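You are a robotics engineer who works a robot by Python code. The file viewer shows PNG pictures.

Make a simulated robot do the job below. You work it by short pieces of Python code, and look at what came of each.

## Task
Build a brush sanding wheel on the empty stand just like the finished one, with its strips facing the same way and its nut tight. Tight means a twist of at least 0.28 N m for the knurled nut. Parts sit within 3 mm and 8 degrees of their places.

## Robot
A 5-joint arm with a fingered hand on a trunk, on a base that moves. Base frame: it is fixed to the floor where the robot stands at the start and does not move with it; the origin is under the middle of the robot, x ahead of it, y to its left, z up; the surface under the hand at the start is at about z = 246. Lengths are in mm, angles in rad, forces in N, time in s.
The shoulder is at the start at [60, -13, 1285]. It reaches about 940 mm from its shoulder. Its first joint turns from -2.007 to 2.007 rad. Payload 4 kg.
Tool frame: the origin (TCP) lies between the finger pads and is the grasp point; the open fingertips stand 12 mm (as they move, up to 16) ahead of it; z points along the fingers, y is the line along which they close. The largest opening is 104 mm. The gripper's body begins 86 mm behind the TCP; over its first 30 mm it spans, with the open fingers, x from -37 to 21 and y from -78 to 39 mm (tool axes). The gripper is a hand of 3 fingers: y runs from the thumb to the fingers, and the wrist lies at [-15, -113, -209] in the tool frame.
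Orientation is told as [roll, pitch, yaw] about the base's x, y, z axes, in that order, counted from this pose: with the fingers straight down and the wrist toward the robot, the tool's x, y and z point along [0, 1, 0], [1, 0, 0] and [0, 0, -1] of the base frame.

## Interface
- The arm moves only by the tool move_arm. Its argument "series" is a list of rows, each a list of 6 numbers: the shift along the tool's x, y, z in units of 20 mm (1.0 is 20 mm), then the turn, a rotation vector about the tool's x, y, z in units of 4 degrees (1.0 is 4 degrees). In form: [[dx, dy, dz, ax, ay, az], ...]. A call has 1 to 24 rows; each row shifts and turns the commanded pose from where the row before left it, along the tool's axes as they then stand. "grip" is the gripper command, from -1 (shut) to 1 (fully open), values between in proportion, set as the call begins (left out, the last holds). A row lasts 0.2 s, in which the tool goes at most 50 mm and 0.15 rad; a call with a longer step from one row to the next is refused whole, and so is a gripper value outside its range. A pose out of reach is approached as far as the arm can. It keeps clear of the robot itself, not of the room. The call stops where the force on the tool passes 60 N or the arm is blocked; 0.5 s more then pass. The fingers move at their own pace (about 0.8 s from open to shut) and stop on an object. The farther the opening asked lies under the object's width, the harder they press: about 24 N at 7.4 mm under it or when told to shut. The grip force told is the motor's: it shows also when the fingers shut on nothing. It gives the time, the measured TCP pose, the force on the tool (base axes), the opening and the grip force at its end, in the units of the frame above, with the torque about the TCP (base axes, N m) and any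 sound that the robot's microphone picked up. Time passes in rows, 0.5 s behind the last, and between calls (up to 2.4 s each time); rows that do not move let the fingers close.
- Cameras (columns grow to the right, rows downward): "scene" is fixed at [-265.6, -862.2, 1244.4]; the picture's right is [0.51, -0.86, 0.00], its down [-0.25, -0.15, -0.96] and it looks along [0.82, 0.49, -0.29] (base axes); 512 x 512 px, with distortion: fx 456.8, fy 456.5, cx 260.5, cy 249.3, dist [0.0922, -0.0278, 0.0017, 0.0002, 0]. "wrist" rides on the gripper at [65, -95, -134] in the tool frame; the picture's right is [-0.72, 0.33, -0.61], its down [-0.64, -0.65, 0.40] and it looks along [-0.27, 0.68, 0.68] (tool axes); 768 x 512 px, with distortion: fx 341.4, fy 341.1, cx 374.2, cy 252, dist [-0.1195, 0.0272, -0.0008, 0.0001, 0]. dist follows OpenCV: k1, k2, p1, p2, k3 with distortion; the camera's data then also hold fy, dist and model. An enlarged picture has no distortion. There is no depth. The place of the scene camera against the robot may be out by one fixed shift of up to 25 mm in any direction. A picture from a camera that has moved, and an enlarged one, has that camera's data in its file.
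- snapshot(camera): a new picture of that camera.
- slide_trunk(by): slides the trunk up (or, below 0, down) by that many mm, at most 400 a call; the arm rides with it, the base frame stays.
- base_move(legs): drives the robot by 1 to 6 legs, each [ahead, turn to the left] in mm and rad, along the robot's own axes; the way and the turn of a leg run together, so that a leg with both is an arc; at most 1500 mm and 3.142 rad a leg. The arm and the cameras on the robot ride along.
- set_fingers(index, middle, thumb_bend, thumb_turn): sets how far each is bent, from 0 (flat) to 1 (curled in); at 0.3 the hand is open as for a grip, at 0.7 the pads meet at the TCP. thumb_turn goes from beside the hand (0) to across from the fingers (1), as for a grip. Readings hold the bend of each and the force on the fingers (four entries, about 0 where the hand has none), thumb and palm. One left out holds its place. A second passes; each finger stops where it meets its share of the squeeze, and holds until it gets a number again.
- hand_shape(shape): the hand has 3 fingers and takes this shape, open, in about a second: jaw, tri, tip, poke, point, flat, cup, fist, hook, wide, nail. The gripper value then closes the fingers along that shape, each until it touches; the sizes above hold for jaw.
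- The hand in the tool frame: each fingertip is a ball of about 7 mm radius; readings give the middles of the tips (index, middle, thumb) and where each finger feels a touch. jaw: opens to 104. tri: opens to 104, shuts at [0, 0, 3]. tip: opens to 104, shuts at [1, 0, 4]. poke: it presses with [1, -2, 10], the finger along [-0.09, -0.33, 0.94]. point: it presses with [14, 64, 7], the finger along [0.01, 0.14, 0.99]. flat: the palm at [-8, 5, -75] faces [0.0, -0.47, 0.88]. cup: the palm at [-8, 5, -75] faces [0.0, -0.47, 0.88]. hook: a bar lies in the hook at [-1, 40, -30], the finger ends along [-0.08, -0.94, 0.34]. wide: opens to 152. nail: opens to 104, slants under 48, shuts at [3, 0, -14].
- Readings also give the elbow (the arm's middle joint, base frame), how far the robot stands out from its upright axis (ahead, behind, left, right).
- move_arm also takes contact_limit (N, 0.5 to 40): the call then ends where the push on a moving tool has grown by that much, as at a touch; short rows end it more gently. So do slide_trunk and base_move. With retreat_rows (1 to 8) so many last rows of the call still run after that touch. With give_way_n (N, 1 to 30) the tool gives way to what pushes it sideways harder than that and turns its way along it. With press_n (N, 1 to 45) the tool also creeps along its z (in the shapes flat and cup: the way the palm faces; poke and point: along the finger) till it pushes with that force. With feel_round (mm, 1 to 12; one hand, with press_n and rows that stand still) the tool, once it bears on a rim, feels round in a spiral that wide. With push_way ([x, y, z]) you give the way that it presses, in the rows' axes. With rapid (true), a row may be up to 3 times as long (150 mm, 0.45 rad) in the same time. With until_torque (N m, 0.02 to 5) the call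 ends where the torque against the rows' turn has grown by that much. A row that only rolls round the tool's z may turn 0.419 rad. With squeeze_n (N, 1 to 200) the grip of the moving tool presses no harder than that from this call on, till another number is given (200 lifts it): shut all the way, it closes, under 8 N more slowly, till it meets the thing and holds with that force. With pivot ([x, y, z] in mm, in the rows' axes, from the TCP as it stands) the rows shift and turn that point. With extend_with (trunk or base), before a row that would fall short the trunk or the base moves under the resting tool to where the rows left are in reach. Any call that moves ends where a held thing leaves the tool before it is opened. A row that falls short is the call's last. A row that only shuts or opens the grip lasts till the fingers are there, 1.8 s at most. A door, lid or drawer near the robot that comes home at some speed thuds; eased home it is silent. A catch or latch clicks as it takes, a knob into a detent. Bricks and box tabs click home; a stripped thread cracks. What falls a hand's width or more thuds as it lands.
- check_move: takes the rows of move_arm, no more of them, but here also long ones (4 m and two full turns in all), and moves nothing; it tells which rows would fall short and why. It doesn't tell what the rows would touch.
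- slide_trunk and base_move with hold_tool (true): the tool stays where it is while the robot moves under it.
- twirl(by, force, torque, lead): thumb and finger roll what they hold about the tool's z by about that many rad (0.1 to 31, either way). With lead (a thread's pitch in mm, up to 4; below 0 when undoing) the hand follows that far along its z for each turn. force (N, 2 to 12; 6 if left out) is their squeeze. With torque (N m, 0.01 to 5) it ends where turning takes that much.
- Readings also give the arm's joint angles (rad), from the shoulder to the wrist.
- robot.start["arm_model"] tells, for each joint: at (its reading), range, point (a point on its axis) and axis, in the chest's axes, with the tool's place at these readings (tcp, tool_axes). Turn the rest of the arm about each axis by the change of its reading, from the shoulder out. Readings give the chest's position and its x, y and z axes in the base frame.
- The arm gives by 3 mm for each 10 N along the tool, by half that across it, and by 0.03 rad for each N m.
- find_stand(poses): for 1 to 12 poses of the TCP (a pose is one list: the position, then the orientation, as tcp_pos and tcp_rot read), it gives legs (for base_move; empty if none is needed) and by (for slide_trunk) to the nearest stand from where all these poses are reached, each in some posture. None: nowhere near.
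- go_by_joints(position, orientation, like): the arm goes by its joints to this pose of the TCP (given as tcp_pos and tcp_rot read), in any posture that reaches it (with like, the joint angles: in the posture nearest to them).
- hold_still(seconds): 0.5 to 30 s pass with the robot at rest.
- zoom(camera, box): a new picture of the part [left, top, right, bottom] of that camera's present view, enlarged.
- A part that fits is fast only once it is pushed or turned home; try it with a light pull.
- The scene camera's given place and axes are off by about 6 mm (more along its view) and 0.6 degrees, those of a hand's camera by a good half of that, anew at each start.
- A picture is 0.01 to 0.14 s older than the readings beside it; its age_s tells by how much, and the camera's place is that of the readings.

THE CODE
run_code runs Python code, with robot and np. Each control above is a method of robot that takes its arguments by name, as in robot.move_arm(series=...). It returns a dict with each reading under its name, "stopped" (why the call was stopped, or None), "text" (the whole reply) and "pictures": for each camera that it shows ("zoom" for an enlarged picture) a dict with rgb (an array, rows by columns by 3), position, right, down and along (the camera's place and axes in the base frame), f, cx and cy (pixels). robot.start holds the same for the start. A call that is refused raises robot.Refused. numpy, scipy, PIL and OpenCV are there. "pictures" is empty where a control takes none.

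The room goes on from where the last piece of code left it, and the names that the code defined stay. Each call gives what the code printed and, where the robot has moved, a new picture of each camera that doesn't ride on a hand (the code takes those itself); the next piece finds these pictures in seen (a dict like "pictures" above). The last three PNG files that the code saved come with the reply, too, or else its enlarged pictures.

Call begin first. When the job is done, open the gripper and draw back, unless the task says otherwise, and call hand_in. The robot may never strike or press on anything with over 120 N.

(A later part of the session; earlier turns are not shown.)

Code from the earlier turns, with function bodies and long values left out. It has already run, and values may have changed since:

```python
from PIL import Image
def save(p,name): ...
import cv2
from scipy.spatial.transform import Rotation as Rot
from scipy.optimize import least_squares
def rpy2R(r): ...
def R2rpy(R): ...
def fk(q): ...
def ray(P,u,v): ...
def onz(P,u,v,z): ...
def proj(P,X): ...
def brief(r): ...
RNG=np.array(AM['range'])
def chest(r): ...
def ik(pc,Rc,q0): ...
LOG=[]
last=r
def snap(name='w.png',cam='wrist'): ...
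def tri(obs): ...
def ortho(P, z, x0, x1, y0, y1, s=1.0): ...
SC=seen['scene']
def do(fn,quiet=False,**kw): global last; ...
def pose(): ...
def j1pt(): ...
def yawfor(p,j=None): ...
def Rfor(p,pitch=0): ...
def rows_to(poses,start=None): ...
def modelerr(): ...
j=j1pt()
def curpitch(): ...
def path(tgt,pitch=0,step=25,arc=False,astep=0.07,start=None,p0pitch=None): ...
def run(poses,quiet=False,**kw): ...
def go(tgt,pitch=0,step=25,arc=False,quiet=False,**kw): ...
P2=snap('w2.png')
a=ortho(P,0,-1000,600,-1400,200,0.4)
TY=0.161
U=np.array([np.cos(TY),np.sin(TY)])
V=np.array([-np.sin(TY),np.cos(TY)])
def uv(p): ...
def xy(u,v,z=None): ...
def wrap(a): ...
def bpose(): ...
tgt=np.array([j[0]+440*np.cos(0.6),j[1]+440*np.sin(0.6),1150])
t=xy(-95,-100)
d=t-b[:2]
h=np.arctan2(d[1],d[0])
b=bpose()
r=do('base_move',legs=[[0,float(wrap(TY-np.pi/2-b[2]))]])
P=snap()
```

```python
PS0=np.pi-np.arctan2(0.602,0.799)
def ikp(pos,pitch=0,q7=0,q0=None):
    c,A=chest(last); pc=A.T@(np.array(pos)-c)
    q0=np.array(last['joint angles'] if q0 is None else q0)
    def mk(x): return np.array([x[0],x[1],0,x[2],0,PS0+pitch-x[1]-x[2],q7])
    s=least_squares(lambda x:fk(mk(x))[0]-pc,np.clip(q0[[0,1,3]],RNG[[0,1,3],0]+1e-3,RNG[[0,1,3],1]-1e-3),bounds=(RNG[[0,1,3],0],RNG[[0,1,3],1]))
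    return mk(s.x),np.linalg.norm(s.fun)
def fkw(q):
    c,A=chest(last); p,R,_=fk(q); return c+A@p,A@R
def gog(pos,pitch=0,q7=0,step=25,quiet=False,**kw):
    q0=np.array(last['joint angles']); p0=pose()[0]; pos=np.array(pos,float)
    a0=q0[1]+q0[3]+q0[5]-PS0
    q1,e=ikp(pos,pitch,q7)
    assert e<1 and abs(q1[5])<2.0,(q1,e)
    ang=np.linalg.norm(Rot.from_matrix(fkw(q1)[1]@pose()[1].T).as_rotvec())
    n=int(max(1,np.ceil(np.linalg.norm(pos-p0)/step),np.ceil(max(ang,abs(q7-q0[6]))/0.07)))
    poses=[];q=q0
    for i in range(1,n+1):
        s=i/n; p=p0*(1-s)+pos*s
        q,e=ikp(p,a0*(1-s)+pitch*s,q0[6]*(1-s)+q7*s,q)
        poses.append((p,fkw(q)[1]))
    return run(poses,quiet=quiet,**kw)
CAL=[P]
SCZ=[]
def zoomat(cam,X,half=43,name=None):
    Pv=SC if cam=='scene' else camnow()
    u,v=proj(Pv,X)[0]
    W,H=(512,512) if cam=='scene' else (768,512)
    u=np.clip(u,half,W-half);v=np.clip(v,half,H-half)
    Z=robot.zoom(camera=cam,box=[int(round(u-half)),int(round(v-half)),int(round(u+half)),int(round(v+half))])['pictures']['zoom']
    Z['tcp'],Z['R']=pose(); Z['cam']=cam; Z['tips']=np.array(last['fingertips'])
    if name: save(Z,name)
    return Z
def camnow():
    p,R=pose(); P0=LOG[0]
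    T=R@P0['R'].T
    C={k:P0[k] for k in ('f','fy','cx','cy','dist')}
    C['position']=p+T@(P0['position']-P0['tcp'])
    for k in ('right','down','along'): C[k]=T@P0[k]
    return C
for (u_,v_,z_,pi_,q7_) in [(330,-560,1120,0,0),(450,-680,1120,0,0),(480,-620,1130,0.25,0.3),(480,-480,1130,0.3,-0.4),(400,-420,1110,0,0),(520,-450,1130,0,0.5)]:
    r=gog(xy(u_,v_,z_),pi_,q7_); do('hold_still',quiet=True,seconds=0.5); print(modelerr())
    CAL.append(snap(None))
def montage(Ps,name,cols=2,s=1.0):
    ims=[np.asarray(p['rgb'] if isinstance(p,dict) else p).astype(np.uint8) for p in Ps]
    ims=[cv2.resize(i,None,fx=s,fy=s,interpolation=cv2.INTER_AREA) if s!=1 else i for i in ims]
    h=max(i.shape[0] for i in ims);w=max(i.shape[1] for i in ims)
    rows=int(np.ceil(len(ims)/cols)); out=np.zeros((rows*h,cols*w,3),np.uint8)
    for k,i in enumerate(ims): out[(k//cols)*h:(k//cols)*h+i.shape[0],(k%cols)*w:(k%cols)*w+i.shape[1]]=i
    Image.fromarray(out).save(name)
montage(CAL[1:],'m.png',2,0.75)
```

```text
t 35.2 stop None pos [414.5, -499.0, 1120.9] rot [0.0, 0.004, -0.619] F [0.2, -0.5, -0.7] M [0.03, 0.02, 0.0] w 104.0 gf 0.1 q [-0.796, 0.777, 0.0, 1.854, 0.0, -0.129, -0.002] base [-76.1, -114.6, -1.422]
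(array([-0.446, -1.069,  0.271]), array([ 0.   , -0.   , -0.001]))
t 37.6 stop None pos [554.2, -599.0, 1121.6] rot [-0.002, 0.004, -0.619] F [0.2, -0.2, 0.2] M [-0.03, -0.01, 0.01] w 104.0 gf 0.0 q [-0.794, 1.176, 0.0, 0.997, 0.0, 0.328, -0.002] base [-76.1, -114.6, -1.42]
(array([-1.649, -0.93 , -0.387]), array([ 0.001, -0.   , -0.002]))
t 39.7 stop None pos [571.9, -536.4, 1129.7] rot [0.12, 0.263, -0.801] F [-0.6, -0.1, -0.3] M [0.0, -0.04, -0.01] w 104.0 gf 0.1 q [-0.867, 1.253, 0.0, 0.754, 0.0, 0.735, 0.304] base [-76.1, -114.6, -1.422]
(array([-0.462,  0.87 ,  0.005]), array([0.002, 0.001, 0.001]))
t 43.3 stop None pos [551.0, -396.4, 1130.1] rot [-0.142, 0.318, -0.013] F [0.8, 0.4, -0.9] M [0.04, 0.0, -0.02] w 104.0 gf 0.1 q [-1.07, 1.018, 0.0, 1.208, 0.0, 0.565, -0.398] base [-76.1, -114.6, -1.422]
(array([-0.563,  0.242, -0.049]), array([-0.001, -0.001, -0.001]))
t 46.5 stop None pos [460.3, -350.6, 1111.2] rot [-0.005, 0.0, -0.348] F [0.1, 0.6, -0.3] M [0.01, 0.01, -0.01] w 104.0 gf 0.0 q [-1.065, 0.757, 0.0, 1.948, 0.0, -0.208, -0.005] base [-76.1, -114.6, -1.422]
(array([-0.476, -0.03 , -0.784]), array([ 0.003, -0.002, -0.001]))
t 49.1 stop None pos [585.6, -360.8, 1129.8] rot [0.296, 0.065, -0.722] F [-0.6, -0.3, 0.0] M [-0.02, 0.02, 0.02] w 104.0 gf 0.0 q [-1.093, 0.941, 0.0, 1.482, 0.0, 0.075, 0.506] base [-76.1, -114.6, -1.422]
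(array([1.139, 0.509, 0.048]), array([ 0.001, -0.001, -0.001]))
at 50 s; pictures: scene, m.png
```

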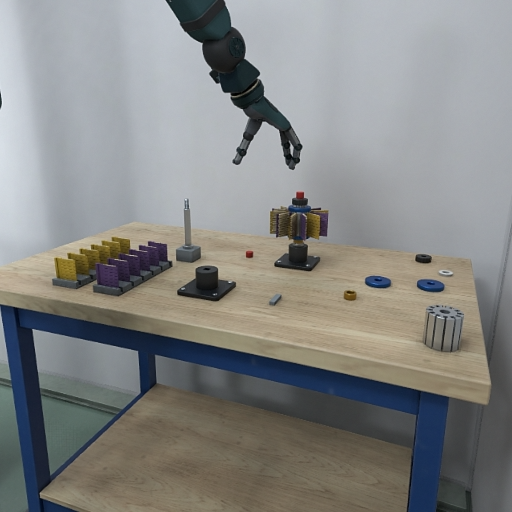

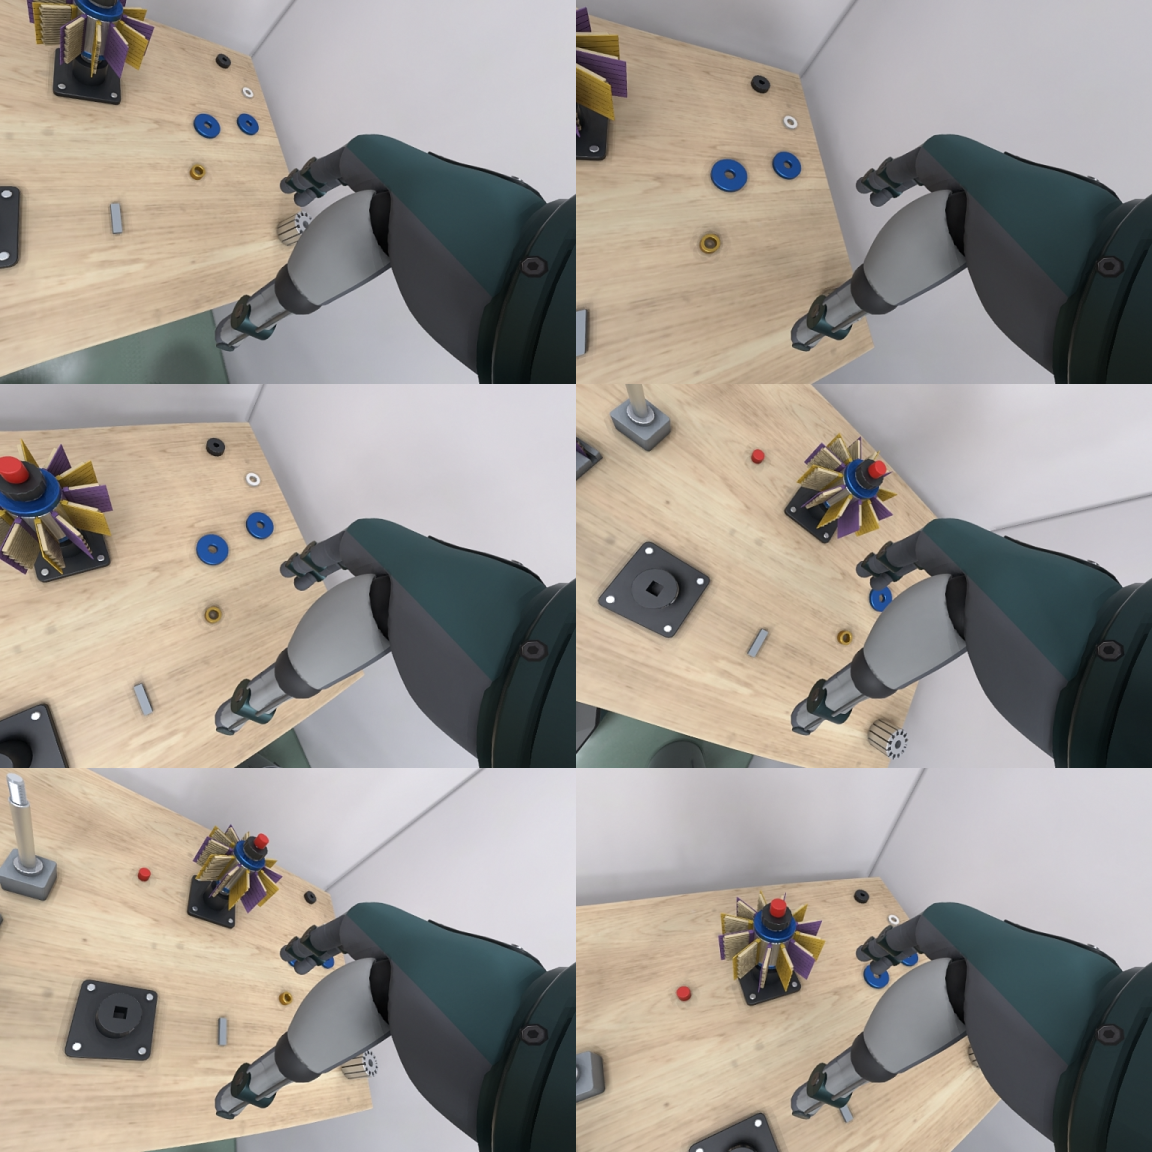

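```python
for (u_,v_,z_,pi_,q7_) in [(560,-380,1130,0.45,0),(520,-280,1120,0.1,-0.5),(400,-250,1110,0,0.4),(380,-150,1100,0,0),(420,-120,1100,0.4,0.5),(350,-330,1090,0.2,-0.7),(400,-480,1090,0.2,0.8),(400,-520,980,0,0),(450,-600,960,0.3,0)]:
    r=gog(xy(u_,v_,z_),pi_,q7_,quiet=True); do('hold_still',quiet=True,seconds=0.5); 
    if r['stopped']: print(r['text']); break
    CAL.append(snap(None))
brief(last)
montage(CAL[7:],'m.png',3,0.6)
```

```text
t 81.6 stop None pos [540.8, -520.4, 960.1] rot [0.0, 0.303, -0.54] F [0.3, 0.8, 0.2] M [-0.02, 0.0, 0.04] w 104.0 gf 0.0 q [-0.876, 1.602, 0.0, 0.548, 0.0, 0.649, -0.002] base [-76.1, -114.6, -1.422]
at 82 s; pictures: scene, m.png
```

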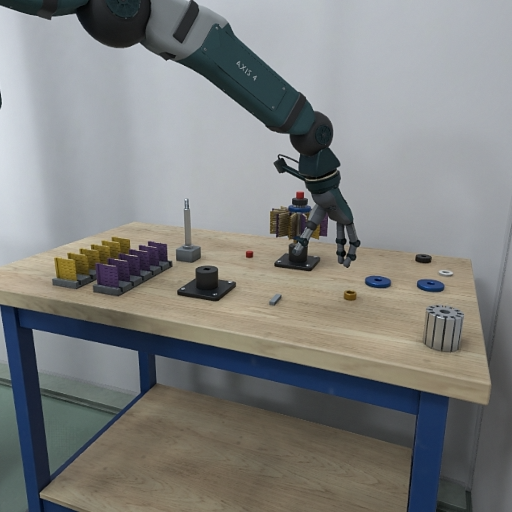

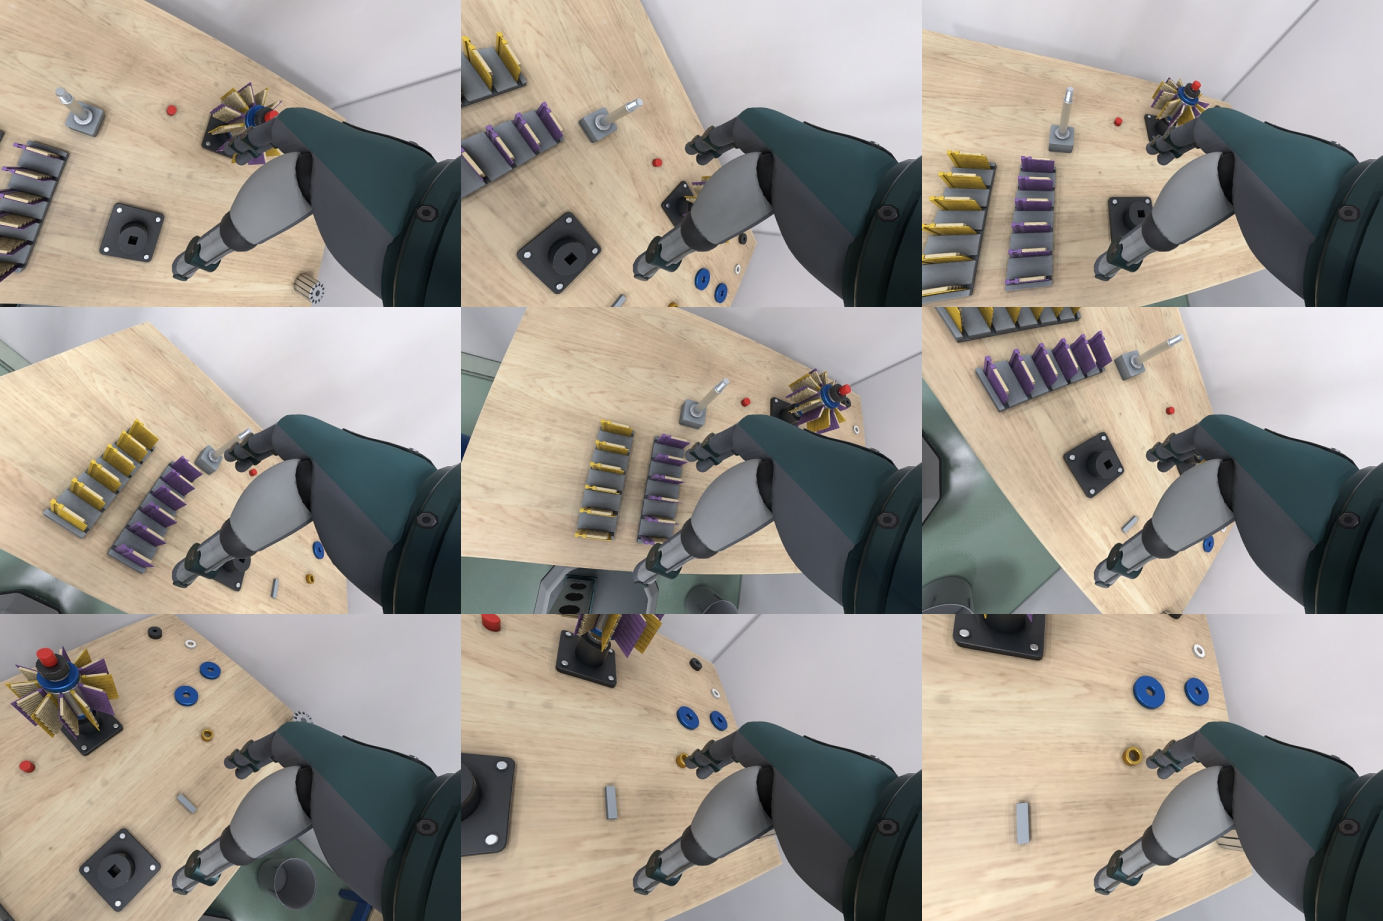

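```python
def Rc(P): return np.stack([P['right'],P['down'],P['along']],1)
for P in CAL:
    print(P['R'].T@(P['position']-P['tcp']),Rot.from_matrix((P['R'].T@Rc(P))@(CAL[0]['R'].T@Rc(CAL[0])).T).as_rotvec()*1000, np.abs(Rc(P).T@Rc(P)-np.eye(3)).max().round(5))
print(repr(CAL[0]['right'].tolist()))
X0,X1,Y0,Y1=230,1030,-850,300
def woodmask(P):
    im=np.asarray(P['rgb']).astype(np.uint8); h=cv2.cvtColor(cv2.GaussianBlur(im,(0,0),1),cv2.COLOR_RGB2HSV)
    return ((h[...,0]>8)&(h[...,0]<26)&(h[...,1]>25)&(h[...,1]<115)&(h[...,2]>110)).astype(np.uint8)*255
def orthoF(P,z,s=1.0):
    xs=np.arange(X1,X0,-1/s); ys=np.arange(Y1,Y0,-1/s)
    X,Y=np.meshgrid(xs,ys,indexing='ij'); W=np.stack([X.ravel(),Y.ravel(),np.full(X.size,z)],1)
    dep=((W-P['position'])@P['along']).reshape(X.shape); rr=np.linalg.norm(W-P['position'],axis=1).reshape(X.shape)
    q=proj(P,W).reshape(X.shape+(2,)).astype(np.float32)
    g=cv2.cvtColor(np.asarray(P['rgb']).astype(np.uint8),cv2.COLOR_RGB2GRAY).astype(np.float32)
    o=cv2.remap(g,q[...,0],q[...,1],cv2.INTER_CUBIC)
    m=cv2.remap(woodmask(P),q[...,0],q[...,1],cv2.INTER_NEAREST)>0
    m&=(dep>0.5*rr)&(rr/P['f']<1.9)
    u_=X*U[0]+Y*U[1]; m&=(u_>280)
    mf=m.astype(np.float32)
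    hp=(cv2.GaussianBlur(o*mf,(0,0),1.0)/(cv2.GaussianBlur(mf,(0,0),1.0)+1e-3)-cv2.GaussianBlur(o*mf,(0,0),5)/(cv2.GaussianBlur(mf,(0,0),5)+1e-3))*mf
    return hp,m
OF=[orthoF(P,855) for P in CAL]
montage([np.repeat(np.clip(128+12*OF[k][0],0,255)[...,None],3,2) for k in (1,4,5,7)],'m.png',2,0.6)
```

```text
[  65.018  -94.567 -136.936] [ 0.  0. -0.] 0.00011
[  65.1    -94.168 -137.212] [-0.704 -0.319 -0.068] 0.0001
[  64.027  -93.223 -135.042] [-0.12  -0.348  0.985] 4e-05
[  65.627  -95.202 -135.577] [ 0.312 -0.504 -0.447] 0.00011
[  66.662  -94.661 -135.703] [ 1.132 -1.483  1.99 ] 8e-05
[  65.429  -94.566 -135.54 ] [-0.825  1.369  1.243] 7e-05
[  66.644  -93.969 -136.019] [-0.989 -0.289  3.172] 0.00018
[  63.866  -95.651 -136.406] [0.052 0.919 1.21 ] 0.00011
[  63.074  -94.485 -135.394] [ 0.686 -1.401  3.064] 0.00011
[  66.194  -94.406 -135.821] [ 0.349 -1.257 -0.147] 9e-05
[  64.464  -93.563 -136.281] [0.571 0.289 1.954] 5e-05
[  66.423  -95.906 -135.592] [-1.165  0.017 -0.04 ] 0.0001
[  65.062  -96.335 -135.803] [ 2.143 -1.041  2.096] 0.00012
[  63.372  -94.874 -136.809] [1.099 1.484 0.21 ] 6e-05
[  64.147  -93.034 -135.311] [ 1.03   1.685 -0.409] 0.00011
[  64.864  -94.843 -136.729] [ 1.198 -1.264 -0.685] 0.00013
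[-0.3274, -0.7181, 0.6141]
at 82 s; pictures: m.png
```

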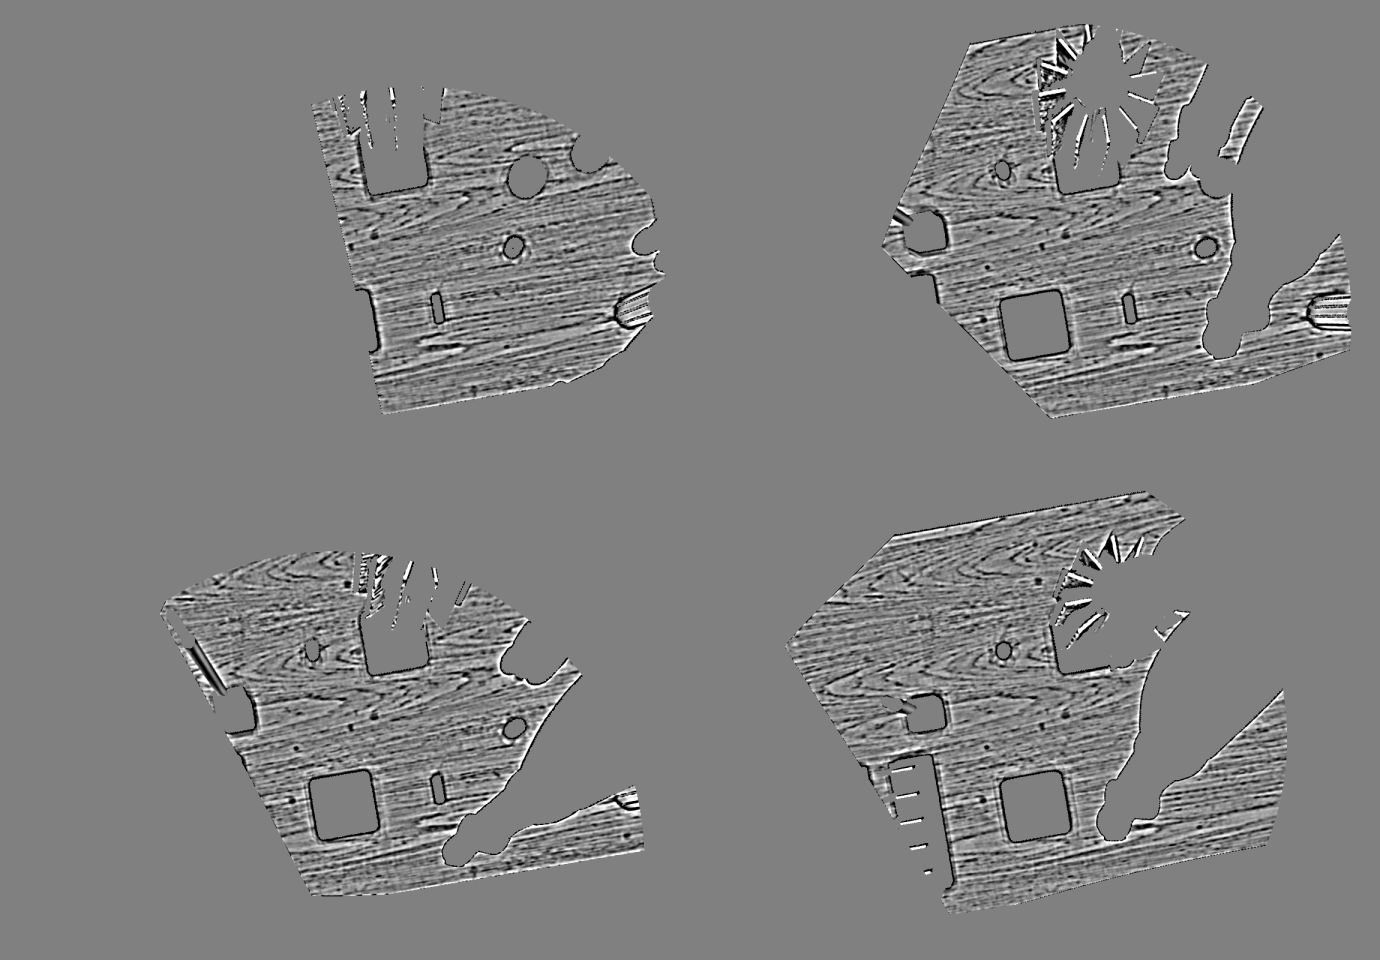

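```python
def subpix(res):
    _,mx,_,(x,y)=cv2.minMaxLoc(res)
    if x in(0,res.shape[1]-1) or y in(0,res.shape[0]-1): return None
    A=res[y-1:y+2,x-1:x+2].astype(float)
    g=np.array([(A[1,2]-A[1,0])/2,(A[2,1]-A[0,1])/2]); H=np.array([[A[1,2]-2*A[1,1]+A[1,0],(A[2,2]+A[0,0]-A[0,2]-A[2,0])/4],[0,A[2,1]-2*A[1,1]+A[0,1]]]);H[1,0]=H[0,1]
    if np.linalg.det(H)<=0: return None
    d=-np.linalg.solve(H,g)
    if np.abs(d).max()>1: return None
    return x+d[0],y+d[1],mx
def matches(Ps,OF,z,hw=20,sr=12,thr=0.7,pairs=None):
    M=[]
    er=[cv2.erode(m.astype(np.uint8),np.ones((2*hw+9,2*hw+9),np.uint8))>0 for _,m in OF]
    for a in range(len(Ps)):
        for b in range(a+1,len(Ps)):
            if pairs and not pairs(a,b): continue
            both=er[a]&er[b]
            for i in range(hw+sr,both.shape[0]-hw-sr,30):
                for k in range(hw+sr,both.shape[1]-hw-sr,30):
                    if not both[i,k]: continue
                    res=cv2.matchTemplate(OF[b][0][i-hw-sr:i+hw+sr+1,k-hw-sr:k+hw+sr+1],OF[a][0][i-hw:i+hw+1,k-hw:k+hw+1],cv2.TM_CCOEFF_NORMED)
                    s=subpix(res)
                    if s is None or s[2]<thr: continue
                    Xa=np.array([X1-i,Y1-k,z]);Xb=np.array([X1-(i+s[1]-sr),Y1-(k+s[0]-sr),z])
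                    da=Rc(Ps[a]).T@(Xa-Ps[a]['position']);db=Rc(Ps[b]).T@(Xb-Ps[b]['position'])
                    M.append((a,b,da/da[2],db/db[2]))
    return M
M=matches(CAL,OF,855); print(len(M))
def solveBA(Ps,M,sp=0.5,sr=0.001,perview=True):
    ia=np.array([m[0] for m in M]);ib=np.array([m[1] for m in M]);da=np.array([m[2] for m in M]);db=np.array([m[3] for m in M]);n=len(Ps)
    Rs=np.array([Rc(P) for P in Ps]);ps=np.array([P['position'] for P in Ps])
    def f(x):
        he=x[:6];z=x[6];pv=x[7:].reshape(n,6) if perview else np.zeros((n,6))
        R=Rs@Rot.from_rotvec(he[3:]/1000+pv[:,3:]/1000).as_matrix(); p=ps+Rs@he[:3]+pv[:,:3]
        A=np.einsum('nij,nj->ni',R[ia],da);B=np.einsum('nij,nj->ni',R[ib],db)
        Xa=p[ia]+A*((z-p[ia,2])/A[:,2])[:,None];Xb=p[ib]+B*((z-p[ib,2])/B[:,2])[:,None]
        e=(Xa-Xb)[:,:2].ravel()/0.3
        e=np.sign(e)*np.sqrt(2*(np.sqrt(1+e*e)-1))
        return np.r_[e,(pv[:,:3]/sp).ravel(),(pv[:,3:]/1000/sr).ravel()] if perview else e
    x0=np.zeros(7+(6*n if perview else 0));x0[6]=855
    s=least_squares(f,x0); C=np.linalg.inv(s.jac.T@s.jac)
    print('he',s.x[:7],'sd',np.sqrt(np.diag(C))[:7],'med err',np.median(np.abs(s.fun[:2*len(M)]))*0.3)
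    return s.x
x=solveBA(CAL,M,perview=False)
x=solveBA(CAL,M); print(x[7:].reshape(-1,6))
```

```text
4788
he [  2.285  -1.821   0.179   5.069   0.851   3.437 853.081] sd [0.027 0.03  0.026 0.053 0.053 0.036 0.024] med err 0.517648358139184
he [  3.184  -3.279   0.526   3.153  -0.732   3.699 852.722] sd [0.386 0.321 0.653 0.451 0.353 0.581 0.752] med err 0.05857814103088846
[[-0.09  -0.483  0.374 -1.593 -1.199 -0.61 ]
 [-0.173 -0.626 -0.19  -1.861 -0.044 -0.322]
 [-1.122  0.932  1.288 -0.741 -0.272  0.295]
 [-0.16   0.099  0.627  0.097 -1.027 -0.351]
 [-0.888 -1.15   0.914  0.947  0.298  0.601]
 [-0.135 -0.681  0.302  0.502 -0.415 -0.325]
 [ 0.761 -0.164 -0.257 -0.379 -1.525 -0.665]
 [-0.334  0.911 -0.351  1.447  0.628  0.057]
 [-0.763  0.7    0.088  1.876  0.884 -0.459]
 [ 0.418  0.03  -1.116 -0.89  -0.419  1.066]
 [ 0.093  0.292  0.091  0.372  0.148  0.008]
 [ 1.247 -1.036 -0.442 -0.15   0.61   0.076]
 [ 0.76  -0.159 -0.511  1.983  0.507 -0.417]
 [ 0.87   0.175 -0.245 -0.307 -1.038  0.953]
 [-0.437  1.082  0.097 -0.757  2.689 -0.606]
 [-0.047  0.08  -0.666 -0.545  0.175  0.698]]
at 82 s; pictures: none, as the robot has not moved
```

```python
HE=x[:6].copy(); ZT=float(x[6])
def withpose(P,p,R):
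    Q=dict(P); Q['position']=np.array(p);Q['right']=R[:,0].copy();Q['down']=R[:,1].copy();Q['along']=R[:,2].copy(); return Q
def orth(R):
    u,_,vt=np.linalg.svd(R); return u@vt
def corrW(P,pv=np.zeros(6)):
    R=orth(Rc(P)); return withpose(P,P['position']+R@HE[:3]+pv[:3],R@Rot.from_rotvec((HE[3:]+pv[3:])/1000).as_matrix())
CALc=[corrW(P,x[7+6*i:13+6*i]) for i,P in enumerate(CAL)]
OF=[orthoF(P,ZT) for P in CALc]
num=0;den=0
for P,(hp,m) in zip(CALc,OF):
    xs=np.arange(X1,X0,-1.); ys=np.arange(Y1,Y0,-1.); X,Y=np.meshgrid(xs,ys,indexing='ij')
    rr=np.sqrt((X-P['position'][0])**2+(Y-P['position'][1])**2+(ZT-P['position'][2])**2)
    w=cv2.erode(m.astype(np.uint8),np.ones((11,11),np.uint8))*(400/rr)**4
    num=num+w*np.clip(hp,-15,15);den=den+w
MAP=(num/(den+1e-6)).astype(np.float32);MAPM=den>0.05
Image.fromarray(np.clip(128+12*MAP,0,255).astype(np.uint8)).save('map.png')
def orthoG(P,z,maxres=1.9,mindep=0.5):
    xs=np.arange(X1,X0,-1.); ys=np.arange(Y1,Y0,-1.)
    X,Y=np.meshgrid(xs,ys,indexing='ij'); W=np.stack([X.ravel(),Y.ravel(),np.full(X.size,z)],1)
    D=W-P['position']; dep=(D@P['along']).reshape(X.shape); rr=np.linalg.norm(D,axis=1).reshape(X.shape)
    q=proj(P,W).reshape(X.shape+(2,)).astype(np.float32)
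    g=cv2.cvtColor(np.asarray(P['rgb']).astype(np.uint8),cv2.COLOR_RGB2GRAY).astype(np.float32)
    o=cv2.remap(g,q[...,0],q[...,1],cv2.INTER_CUBIC)
    m=cv2.remap(woodmask(P),q[...,0],q[...,1],cv2.INTER_NEAREST)>0
    m&=(dep>mindep*rr)&(rr/P['f']<maxres)&(X*U[0]+Y*U[1]>280)
    mf=m.astype(np.float32)
    hp=(cv2.GaussianBlur(o*mf,(0,0),1.0)/(cv2.GaussianBlur(mf,(0,0),1.0)+1e-3)-cv2.GaussianBlur(o*mf,(0,0),5)/(cv2.GaussianBlur(mf,(0,0),5)+1e-3))*mf
    return hp,m
def mapmatch(P,hw=16,sr=6,thr=0.6,st=16,maxres=1.9):
    hp,m=orthoG(P,ZT,maxres); k_=np.ones((2*hw+7,2*hw+7),np.uint8)
    both=(cv2.erode(m.astype(np.uint8),k_)>0)&(cv2.erode(MAPM.astype(np.uint8),k_)>0); out=[]
    for i in range(hw+sr,both.shape[0]-hw-sr,st):
        for k in range(hw+sr,both.shape[1]-hw-sr,st):
            if not both[i,k]: continue
            s=subpix(cv2.matchTemplate(MAP[i-hw-sr:i+hw+sr+1,k-hw-sr:k+hw+sr+1],hp[i-hw:i+hw+1,k-hw:k+hw+1],cv2.TM_CCOEFF_NORMED))
            if s is None or s[2]<thr: continue
            d=Rc(P).T@(np.array([X1-i,Y1-k,ZT])-P['position'])
            out.append((d/d[2],np.array([X1-(i+s[1]-sr),Y1-(k+s[0]-sr),ZT])))
    return out
def fitpose(P,mm,sp=1.0,sr=0.002,sig=0.2):
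    d=np.array([m[0] for m in mm]);Xw=np.array([m[1] for m in mm]);R0_=orth(Rc(P));p0=P['position']
    def f(x):
        R=R0_@Rot.from_rotvec(x[3:]/1000).as_matrix();p=p0+x[:3];A=d@R.T
        e=((p+A*((ZT-p[2])/A[:,2])[:,None])-Xw)[:,:2].ravel()/sig
        e=np.sign(e)*np.sqrt(np.log1p(e*e))
        return np.r_[e,x[:3]/sp,x[3:]/1000/sr]
    def f0(x):
        R=R0_@Rot.from_rotvec(x[3:]/1000).as_matrix();p=p0+x[:3];A=d@R.T
        e=((p+A*((ZT-p[2])/A[:,2])[:,None])-Xw)[:,:2].ravel()/sig
        return np.r_[np.sign(e)*np.sqrt(2*(np.sqrt(1+e*e)-1)),x[:3]/sp,x[3:]/1000/sr]
    s=least_squares(f,least_squares(f0,np.zeros(6)).x)
    Q=withpose(P,p0+s.x[:3],R0_@Rot.from_rotvec(s.x[3:]/1000).as_matrix())
    Q['fit']=(len(mm),s.x,float(np.median(np.sqrt(np.expm1(s.fun[:-6]**2)))*sig),np.sqrt(np.diag(np.linalg.inv(s.jac.T@s.jac))))
    return Q
SZ=[robot.zoom(camera='scene',box=b)['pictures']['zoom'] for b in ([20,210,170,360],[130,220,280,370],[240,230,390,380],[340,245,490,395])]
SCc=withpose(SC,SC['position']+np.array([-15,20,-4]),orth(Rc(SC)))
for it,(sr_,hw_) in enumerate([(30,24),(10,20),(5,20)]):
    mm=sum([mapmatch(withpose(Z,SCc['position'],Rc(SCc)),hw=hw_,sr=sr_,thr=0.55,st=20) for Z in SZ],[])
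    SCc=fitpose(SCc,mm,sp=30,sr=0.03,sig=1.0 if it==0 else 0.4); print(SCc['fit'])
print(SCc['position']-SC['position'],Rot.from_matrix(Rc(SCc)@orth(Rc(SC)).T).as_rotvec())
```

```text
(394, array([ 20.493, -17.751,  -7.742,   3.362,   2.081, -10.112]), 0.09385158249352799, array([0.35 , 0.281, 0.293, 0.162, 0.271, 0.116]))
(635, array([ 0.011,  0.006,  0.001, -0.008,  0.001,  0.004]), 0.06788103718639604, array([0.097, 0.08 , 0.074, 0.043, 0.082, 0.028]))
(630, array([-0.019,  0.009,  0.011, -0.005,  0.01 , -0.001]), 0.06662188668119029, array([0.097, 0.079, 0.074, 0.043, 0.081, 0.027]))
[  5.486   2.264 -11.73 ] [-0.007 -0.008  0.001]
at 82 s; pictures: map.png
```

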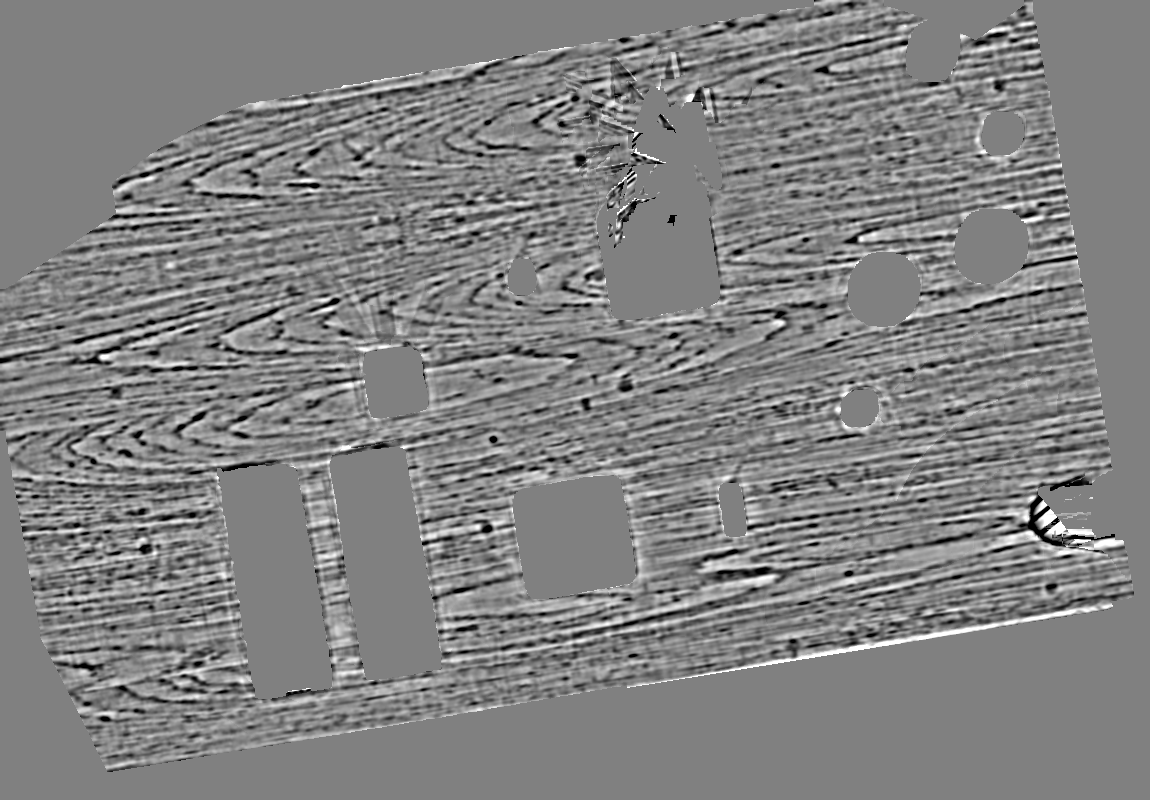

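```python
WP=None
def wshot(name=None,loc=True,verbose=True):
    global WP
    P=corrW(snap(None)); P['raw']=LOG[-1]
    if loc:
        mm=mapmatch(P,sr=6)
        if len(mm)>=8:
            Q=fitpose(P,mm)
            mm=mapmatch(Q,sr=3); 
            if len(mm)>=8: Q=fitpose(P,mm)
            P=Q
            if verbose: print('loc',P['fit'])
        else: print('loc failed',len(mm))
    WP=P
    if name: save(P,name)
    return P
def zoomto(cam,X,half=43,name=None):
    Pv=SCc if cam=='scene' else WP
    u,v=proj(Pv,X)[0]; W,H=(512,512) if cam=='scene' else (768,512)
    u=np.clip(u,half,W-half);v=np.clip(v,half,H-half)
    Z=robot.zoom(camera=cam,box=[int(round(u-half)),int(round(v-half)),int(round(u+half)),int(round(v+half))])['pictures']['zoom']
    if cam=='wrist' and np.abs(Z['position']-WP['raw']['position']).max()>0.05: print('zoom pose differs',Z['position']-WP['raw']['position'])
    Z=withpose(Z,Pv['position'],Rc(Pv))
    if name: save(Z,name)
    return Z
wshot()
PT=dict(spacer=[620,-560,ZT+8],fl1=[742,-585,ZT+5],fl2=[785,-688,ZT+5],washer=[897,-700,ZT],nut=[975,-628,ZT+8],bar=[520,-433,ZT])
ZW={k:zoomto('wrist',X,43) for k,X in PT.items()}
print({k:v for k,v in ZW['spacer'].items() if k!='rgb'},ZW['spacer']['rgb'].shape)
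montage(list(ZW.values()),'m.png',3,0.66)
```

```text
loc (323, array([-0.1  ,  0.072, -0.687, -0.414,  0.129,  0.85 ]), 0.02290090575198178, array([0.035, 0.051, 0.034, 0.102, 0.158, 0.074]))
{'position': array([ 534.879, -441.593, 1119.941]), 'right': array([ 0.052, -0.872,  0.486]), 'down': array([-0.967, -0.166, -0.195]), 'along': array([ 0.25 , -0.46 , -0.852]), 'f': 2015.4, 'cx': 510.2, 'cy': 339.3, 'age_s': 0.013} (512, 768, 3)
at 82 s; pictures: m.png
```

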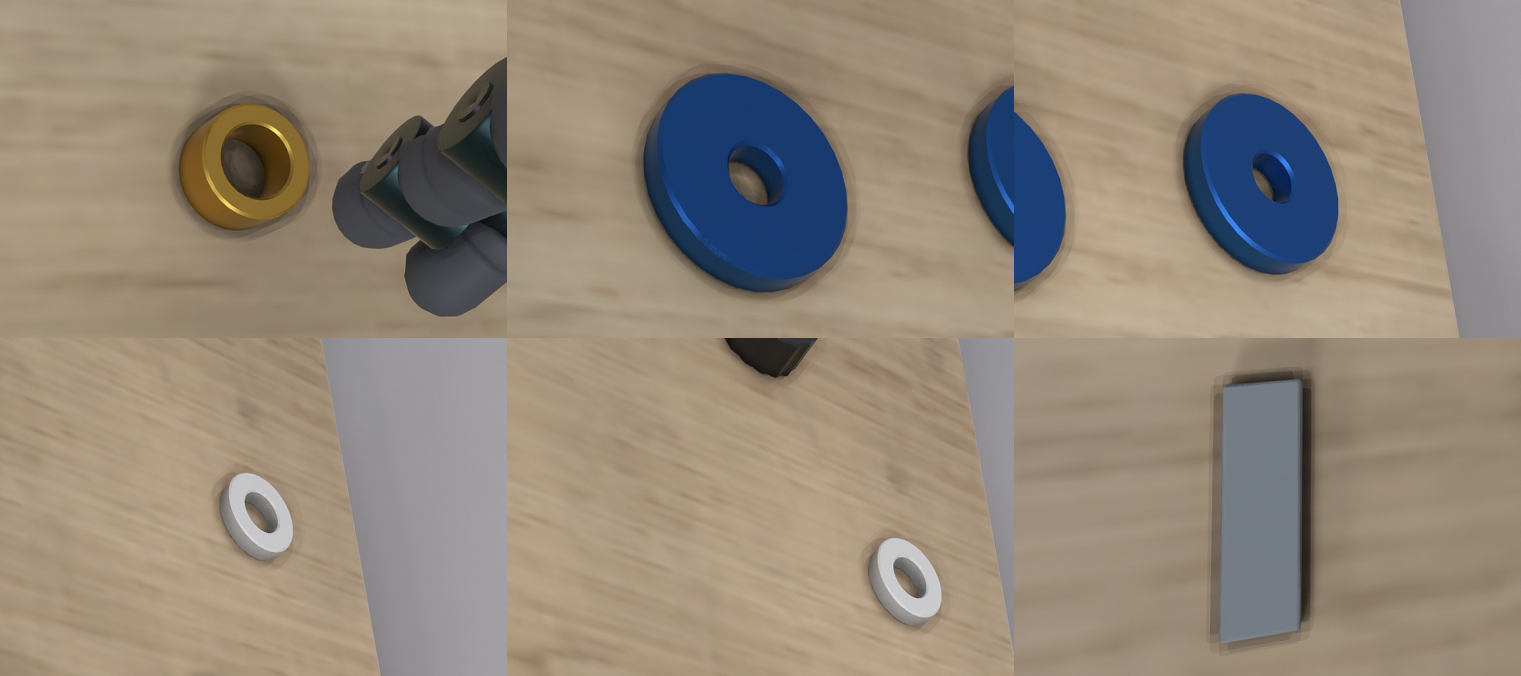

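```python
from scipy.ndimage import map_coordinates
from scipy.spatial import ConvexHull
def circ(c,r,z,n=72,a0=0,a1=2*np.pi):
    t=np.linspace(a0,a1,n,endpoint=False); return np.stack([c[0]+r*np.cos(t),c[1]+r*np.sin(t),np.full(n,z)],1)
def cyl_sil(P,c,r,z0,z1,n=60,parts='tbs',ch=0.0):
    # returns 3D points and tangents on the silhouette of a vertical cylinder (camera above)
    d=P['position'][:2]-np.array(c[:2]); a=np.arctan2(d[1],d[0]); h=np.arccos(min(0.999,r/np.linalg.norm(d)))
    pts=[];tan=[]
    def arc(z,t0,t1,rr):
        t=np.linspace(t0,t1,n//2); pts.append(np.stack([c[0]+rr*np.cos(t),c[1]+rr*np.sin(t),np.full(len(t),z)],1)); tan.append(np.stack([-np.sin(t),np.cos(t),0*t],1))
    if 'b' in parts: arc(z0,a-h+.15,a+h-.15,r-ch)
    if 't' in parts: arc(z1,a+h+.15,a+2*np.pi-h-.15,r-ch)
    if 'f' in parts: arc(z1,a-h+.15,a+h-.15,r-ch)
    if 's' in parts:
        for t in(a-h,a+h):
            z=z0+(z1-z0)*np.linspace(.15,.85,10); pts.append(np.stack([np.full(10,c[0]+r*np.cos(t)),np.full(10,c[1]+r*np.sin(t)),z],1)); tan.append(np.tile([0,0,1.],(10,1)))
    return np.vstack(pts),np.vstack(tan)
def ring(c,r,z,n=48):
    t=np.linspace(0,2*np.pi,n,endpoint=False); return circ(c,r,z,n),np.stack([-np.sin(t),np.cos(t),0*t],1)
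def seg(a,b,n=12,m=0.08):
    a=np.array(a,float);b=np.array(b,float);s=np.linspace(m,1-m,n)[:,None]; return a*(1-s)+b*s,np.tile((b-a)/np.linalg.norm(b-a),(n,1))
def cat(*L): return np.vstack([l[0] for l in L]),np.vstack([l[1] for l in L])
def edgefit(views,model,x0,ranges=(12,6,3,2),prior=None,ming=3,verbose=True):
    x=np.array(x0,float); x00=x.copy()
    ims=[cv2.GaussianBlur(np.asarray(P['rgb']).astype(np.float32),(0,0),0.8) for P in views]
    for rg in ranges:
        T=[]
        for P,im in zip(views,ims):
            X,t=model(x,P); q=proj(P,X); tt=proj(P,X+0.01*t)-q; tt/=np.linalg.norm(tt,axis=1)[:,None]; nn=np.stack([-tt[:,1],tt[:,0]],1)
            s=np.arange(-rg-1,rg+1.01,0.25); pp=q[:,None]+s[None,:,None]*nn[:,None]
            prof=0
            for o in(-1.5,0,1.5):
                p2=pp+o*tt[:,None]
                prof=prof+np.stack([map_coordinates(im[...,c],[p2[...,1],p2[...,0]],order=1,mode='nearest') for c in range(3)],-1)/3
            g=np.linalg.norm(prof[:,8:]-prof[:,:-8],axis=-1)/2; ss=s[4:-4]
            k=np.argmax(g*(1-0.3*(ss/rg)**2),1); gm=g[np.arange(len(k)),k]
            ok=(gm>ming)&(k>0)&(k<len(ss)-1)&(q[:,0]>2)&(q[:,1]>2)&(q[:,0]<im.shape[1]-3)&(q[:,1]<im.shape[0]-3)
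            T.append((q+ss[k][:,None]*nn,nn,ok))
        def f(x):
            e=np.concatenate([(((proj(P,model(x,P)[0])-q)*nn).sum(1))*ok for P,(q,nn,ok) in zip(views,T)])
            return np.r_[e,(x-x00)/np.array(prior)] if prior is not None else e
        s=least_squares(f,x,loss='cauchy',f_scale=max(0.6,rg/4)); x=s.x
    n=sum(t[2].sum() for t in T); e=s.fun[:sum(len(t[2]) for t in T)]; e=e[e!=0]
    if verbose: print('fit',x,'n',n,'med px',np.median(np.abs(e)).round(2) if len(e) else None)
    return x
def overlay(P,X,col=(255,0,0),im=None,r=1):
    im=np.asarray(P['rgb']).astype(np.uint8).copy() if im is None else im
    for u,v in proj(P,X):
        if np.isfinite(u) and abs(u)<5000 and abs(v)<5000: cv2.circle(im,(int(round(u*16)),int(round(v*16))),int(r*16),col,-1,cv2.LINE_AA,4)
    return im
ZS={k:zoomto('scene',X,43) for k,X in PT.items()}
print('nut',onz(SCc,423.5,256,ZT+12),'hub',onz(SCc,445,312,ZT+60))
cylm=lambda x,P:cyl_sil(P,x[:2],x[2],ZT,ZT+x[3])
FIT={};ims=[]
for k,(uvw,r_,h_) in dict(spacer=((383,249),12,12),fl1=((375,265),28,8),fl2=((380,265),28,8),washer=((391,267),15,4)).items():
    c=onz(ZW[k],*uvw,ZT+h_)
    FIT[k]=edgefit([ZW[k],ZS[k]],cylm,[c[0],c[1],r_,h_],ranges=(25,12,6,3,2))
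    ims+=[overlay(Z,cylm(FIT[k],Z)[0]) [:,(128 if Z is ZW[k] else 0):][:,:512] for Z in (ZW[k],ZS[k])]
montage(ims,'m.png',4,0.7)
```

```text
nut [ 979.568 -628.714  864.722] hub [ 512.23  -759.367  912.722]
fit [ 620.274 -558.024   12.92     5.615] n 136 med px 0.48
fit [ 738.187 -581.299   28.557    9.453] n 154 med px 0.48
fit [ 780.966 -687.766   28.555    9.577] n 157 med px 0.26
fit [ 900.399 -705.043   15.808   -3.856] n 113 med px 0.5
at 82 s; pictures: m.png
```

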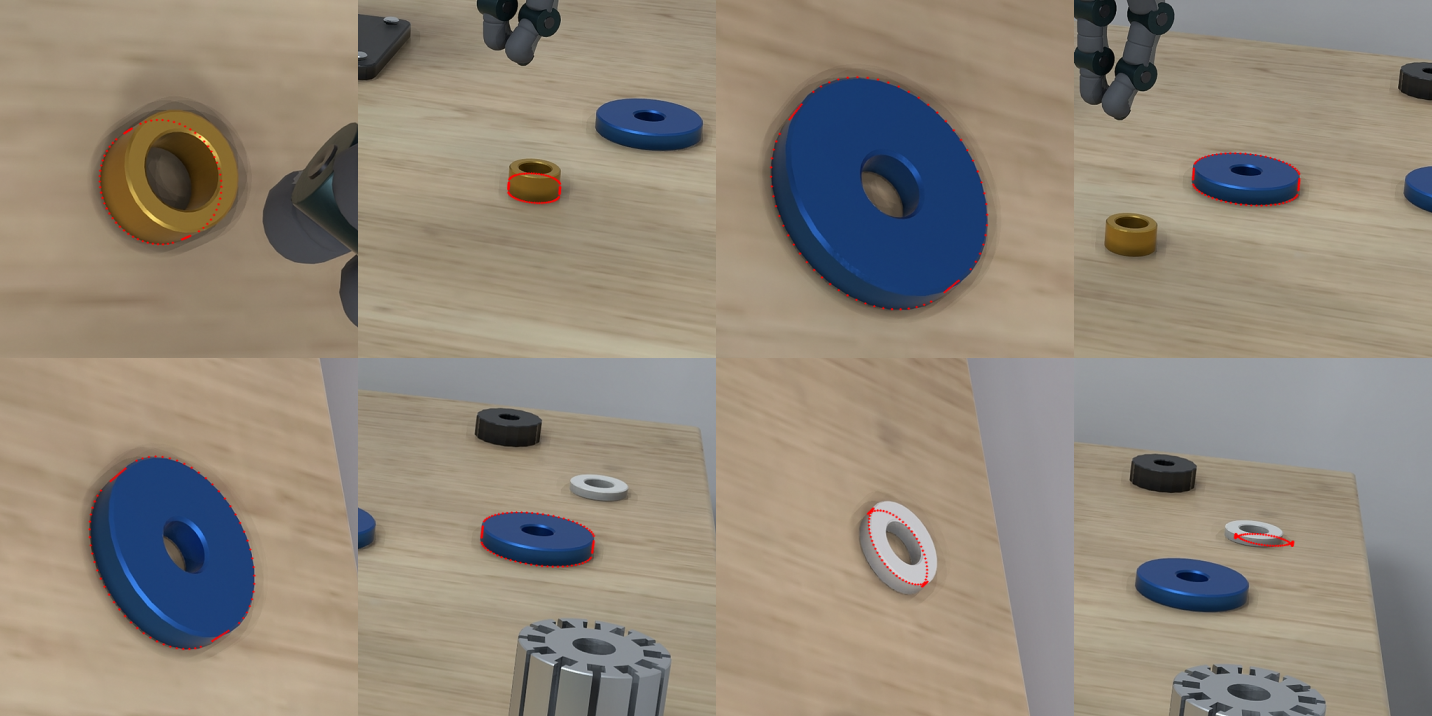

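```python
def crop(im,P,X,h=150):
    u,v=proj(P,X)[0]; u=int(np.clip(u,h,im.shape[1]-h));v=int(np.clip(v,h,im.shape[0]-h)); return im[v-h:v+h,u-h:u+h]
ims=[]
def fitcyl(k,views,x0,rg=(5,3,2),z0=None,h=150):
    z0=ZT if z0 is None else z0
    m=lambda x,P:cyl_sil(P,x[:2],x[2],z0,z0+x[3])
    FIT[k]=edgefit(views,m,x0,ranges=rg)
    for Z in views: ims.append(cv2.resize(crop(overlay(Z,m(FIT[k],Z)[0],r=0.8),Z,[FIT[k][0],FIT[k][1],z0+FIT[k][3]/2],h),(300,300)))
fitcyl('spacer',[ZW['spacer'],ZS['spacer']],[620.3,-558,12.7,14],h=120)
c=onz(ZS['washer'],256,247,ZT+5);print(c,onz(ZW['washer'],395,263,ZT+5))
fitcyl('washer',[ZW['washer'],ZS['washer']],[898,-699,16.5,5],rg=(8,5,3,2),h=100)
ZS['hub']=zoomto('scene',[512,-759,ZT+30]); ZS['cap']=zoomto('scene',[745,-222,ZT+8]); ZS['stand']=zoomto('scene',[492,-275,ZT+30]); ZS['spin']=zoomto('scene',[645,-97,ZT+85]);ZS['fin']=zoomto('scene',[775,-362,ZT+110])
fitcyl('hub',[ZS['hub'],CALc[0]],[512,-759,29,60],rg=(10,5,3,2),h=200)
fitcyl('nut',[ZS['nut'],CALc[2],CALc[3]],[979.5,-628.7,20,14],rg=(6,4,3,2),h=70)
c,e=tri([(SCc,249.5,254),(CALc[6],(684-576)/.75,(993-768)/.75)]);print(c,e)
fitcyl('cap',[ZS['cap'],CALc[6],CALc[7]],[c[0],c[1],9.5,14],rg=(4,3,2),h=70)
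montage(ims,'m.png',4)
montage([ZS['stand'],ZS['spin'],ZS['fin']],'m2.png',3)
```

```text
fit [ 620.21  -557.907   12.871   13.656] n 160 med px 0.49
[ 891.827 -699.867  857.722] [ 894.284 -700.514  857.722]
fit [ 896.324 -699.324   16.008    4.825] n 123 med px 0.36
fit [ 513.398 -757.812   28.173   59.19 ] n 147 med px 0.27
fit [ 973.345 -630.016   19.609   13.446] n 240 med px 0.24
[ 750.02  -221.83   861.089] [0.17, 0.17]
fit [ 750.112 -221.372    9.772   15.102] n 240 med px 0.24
at 82 s; pictures: m.png, m2.png
```

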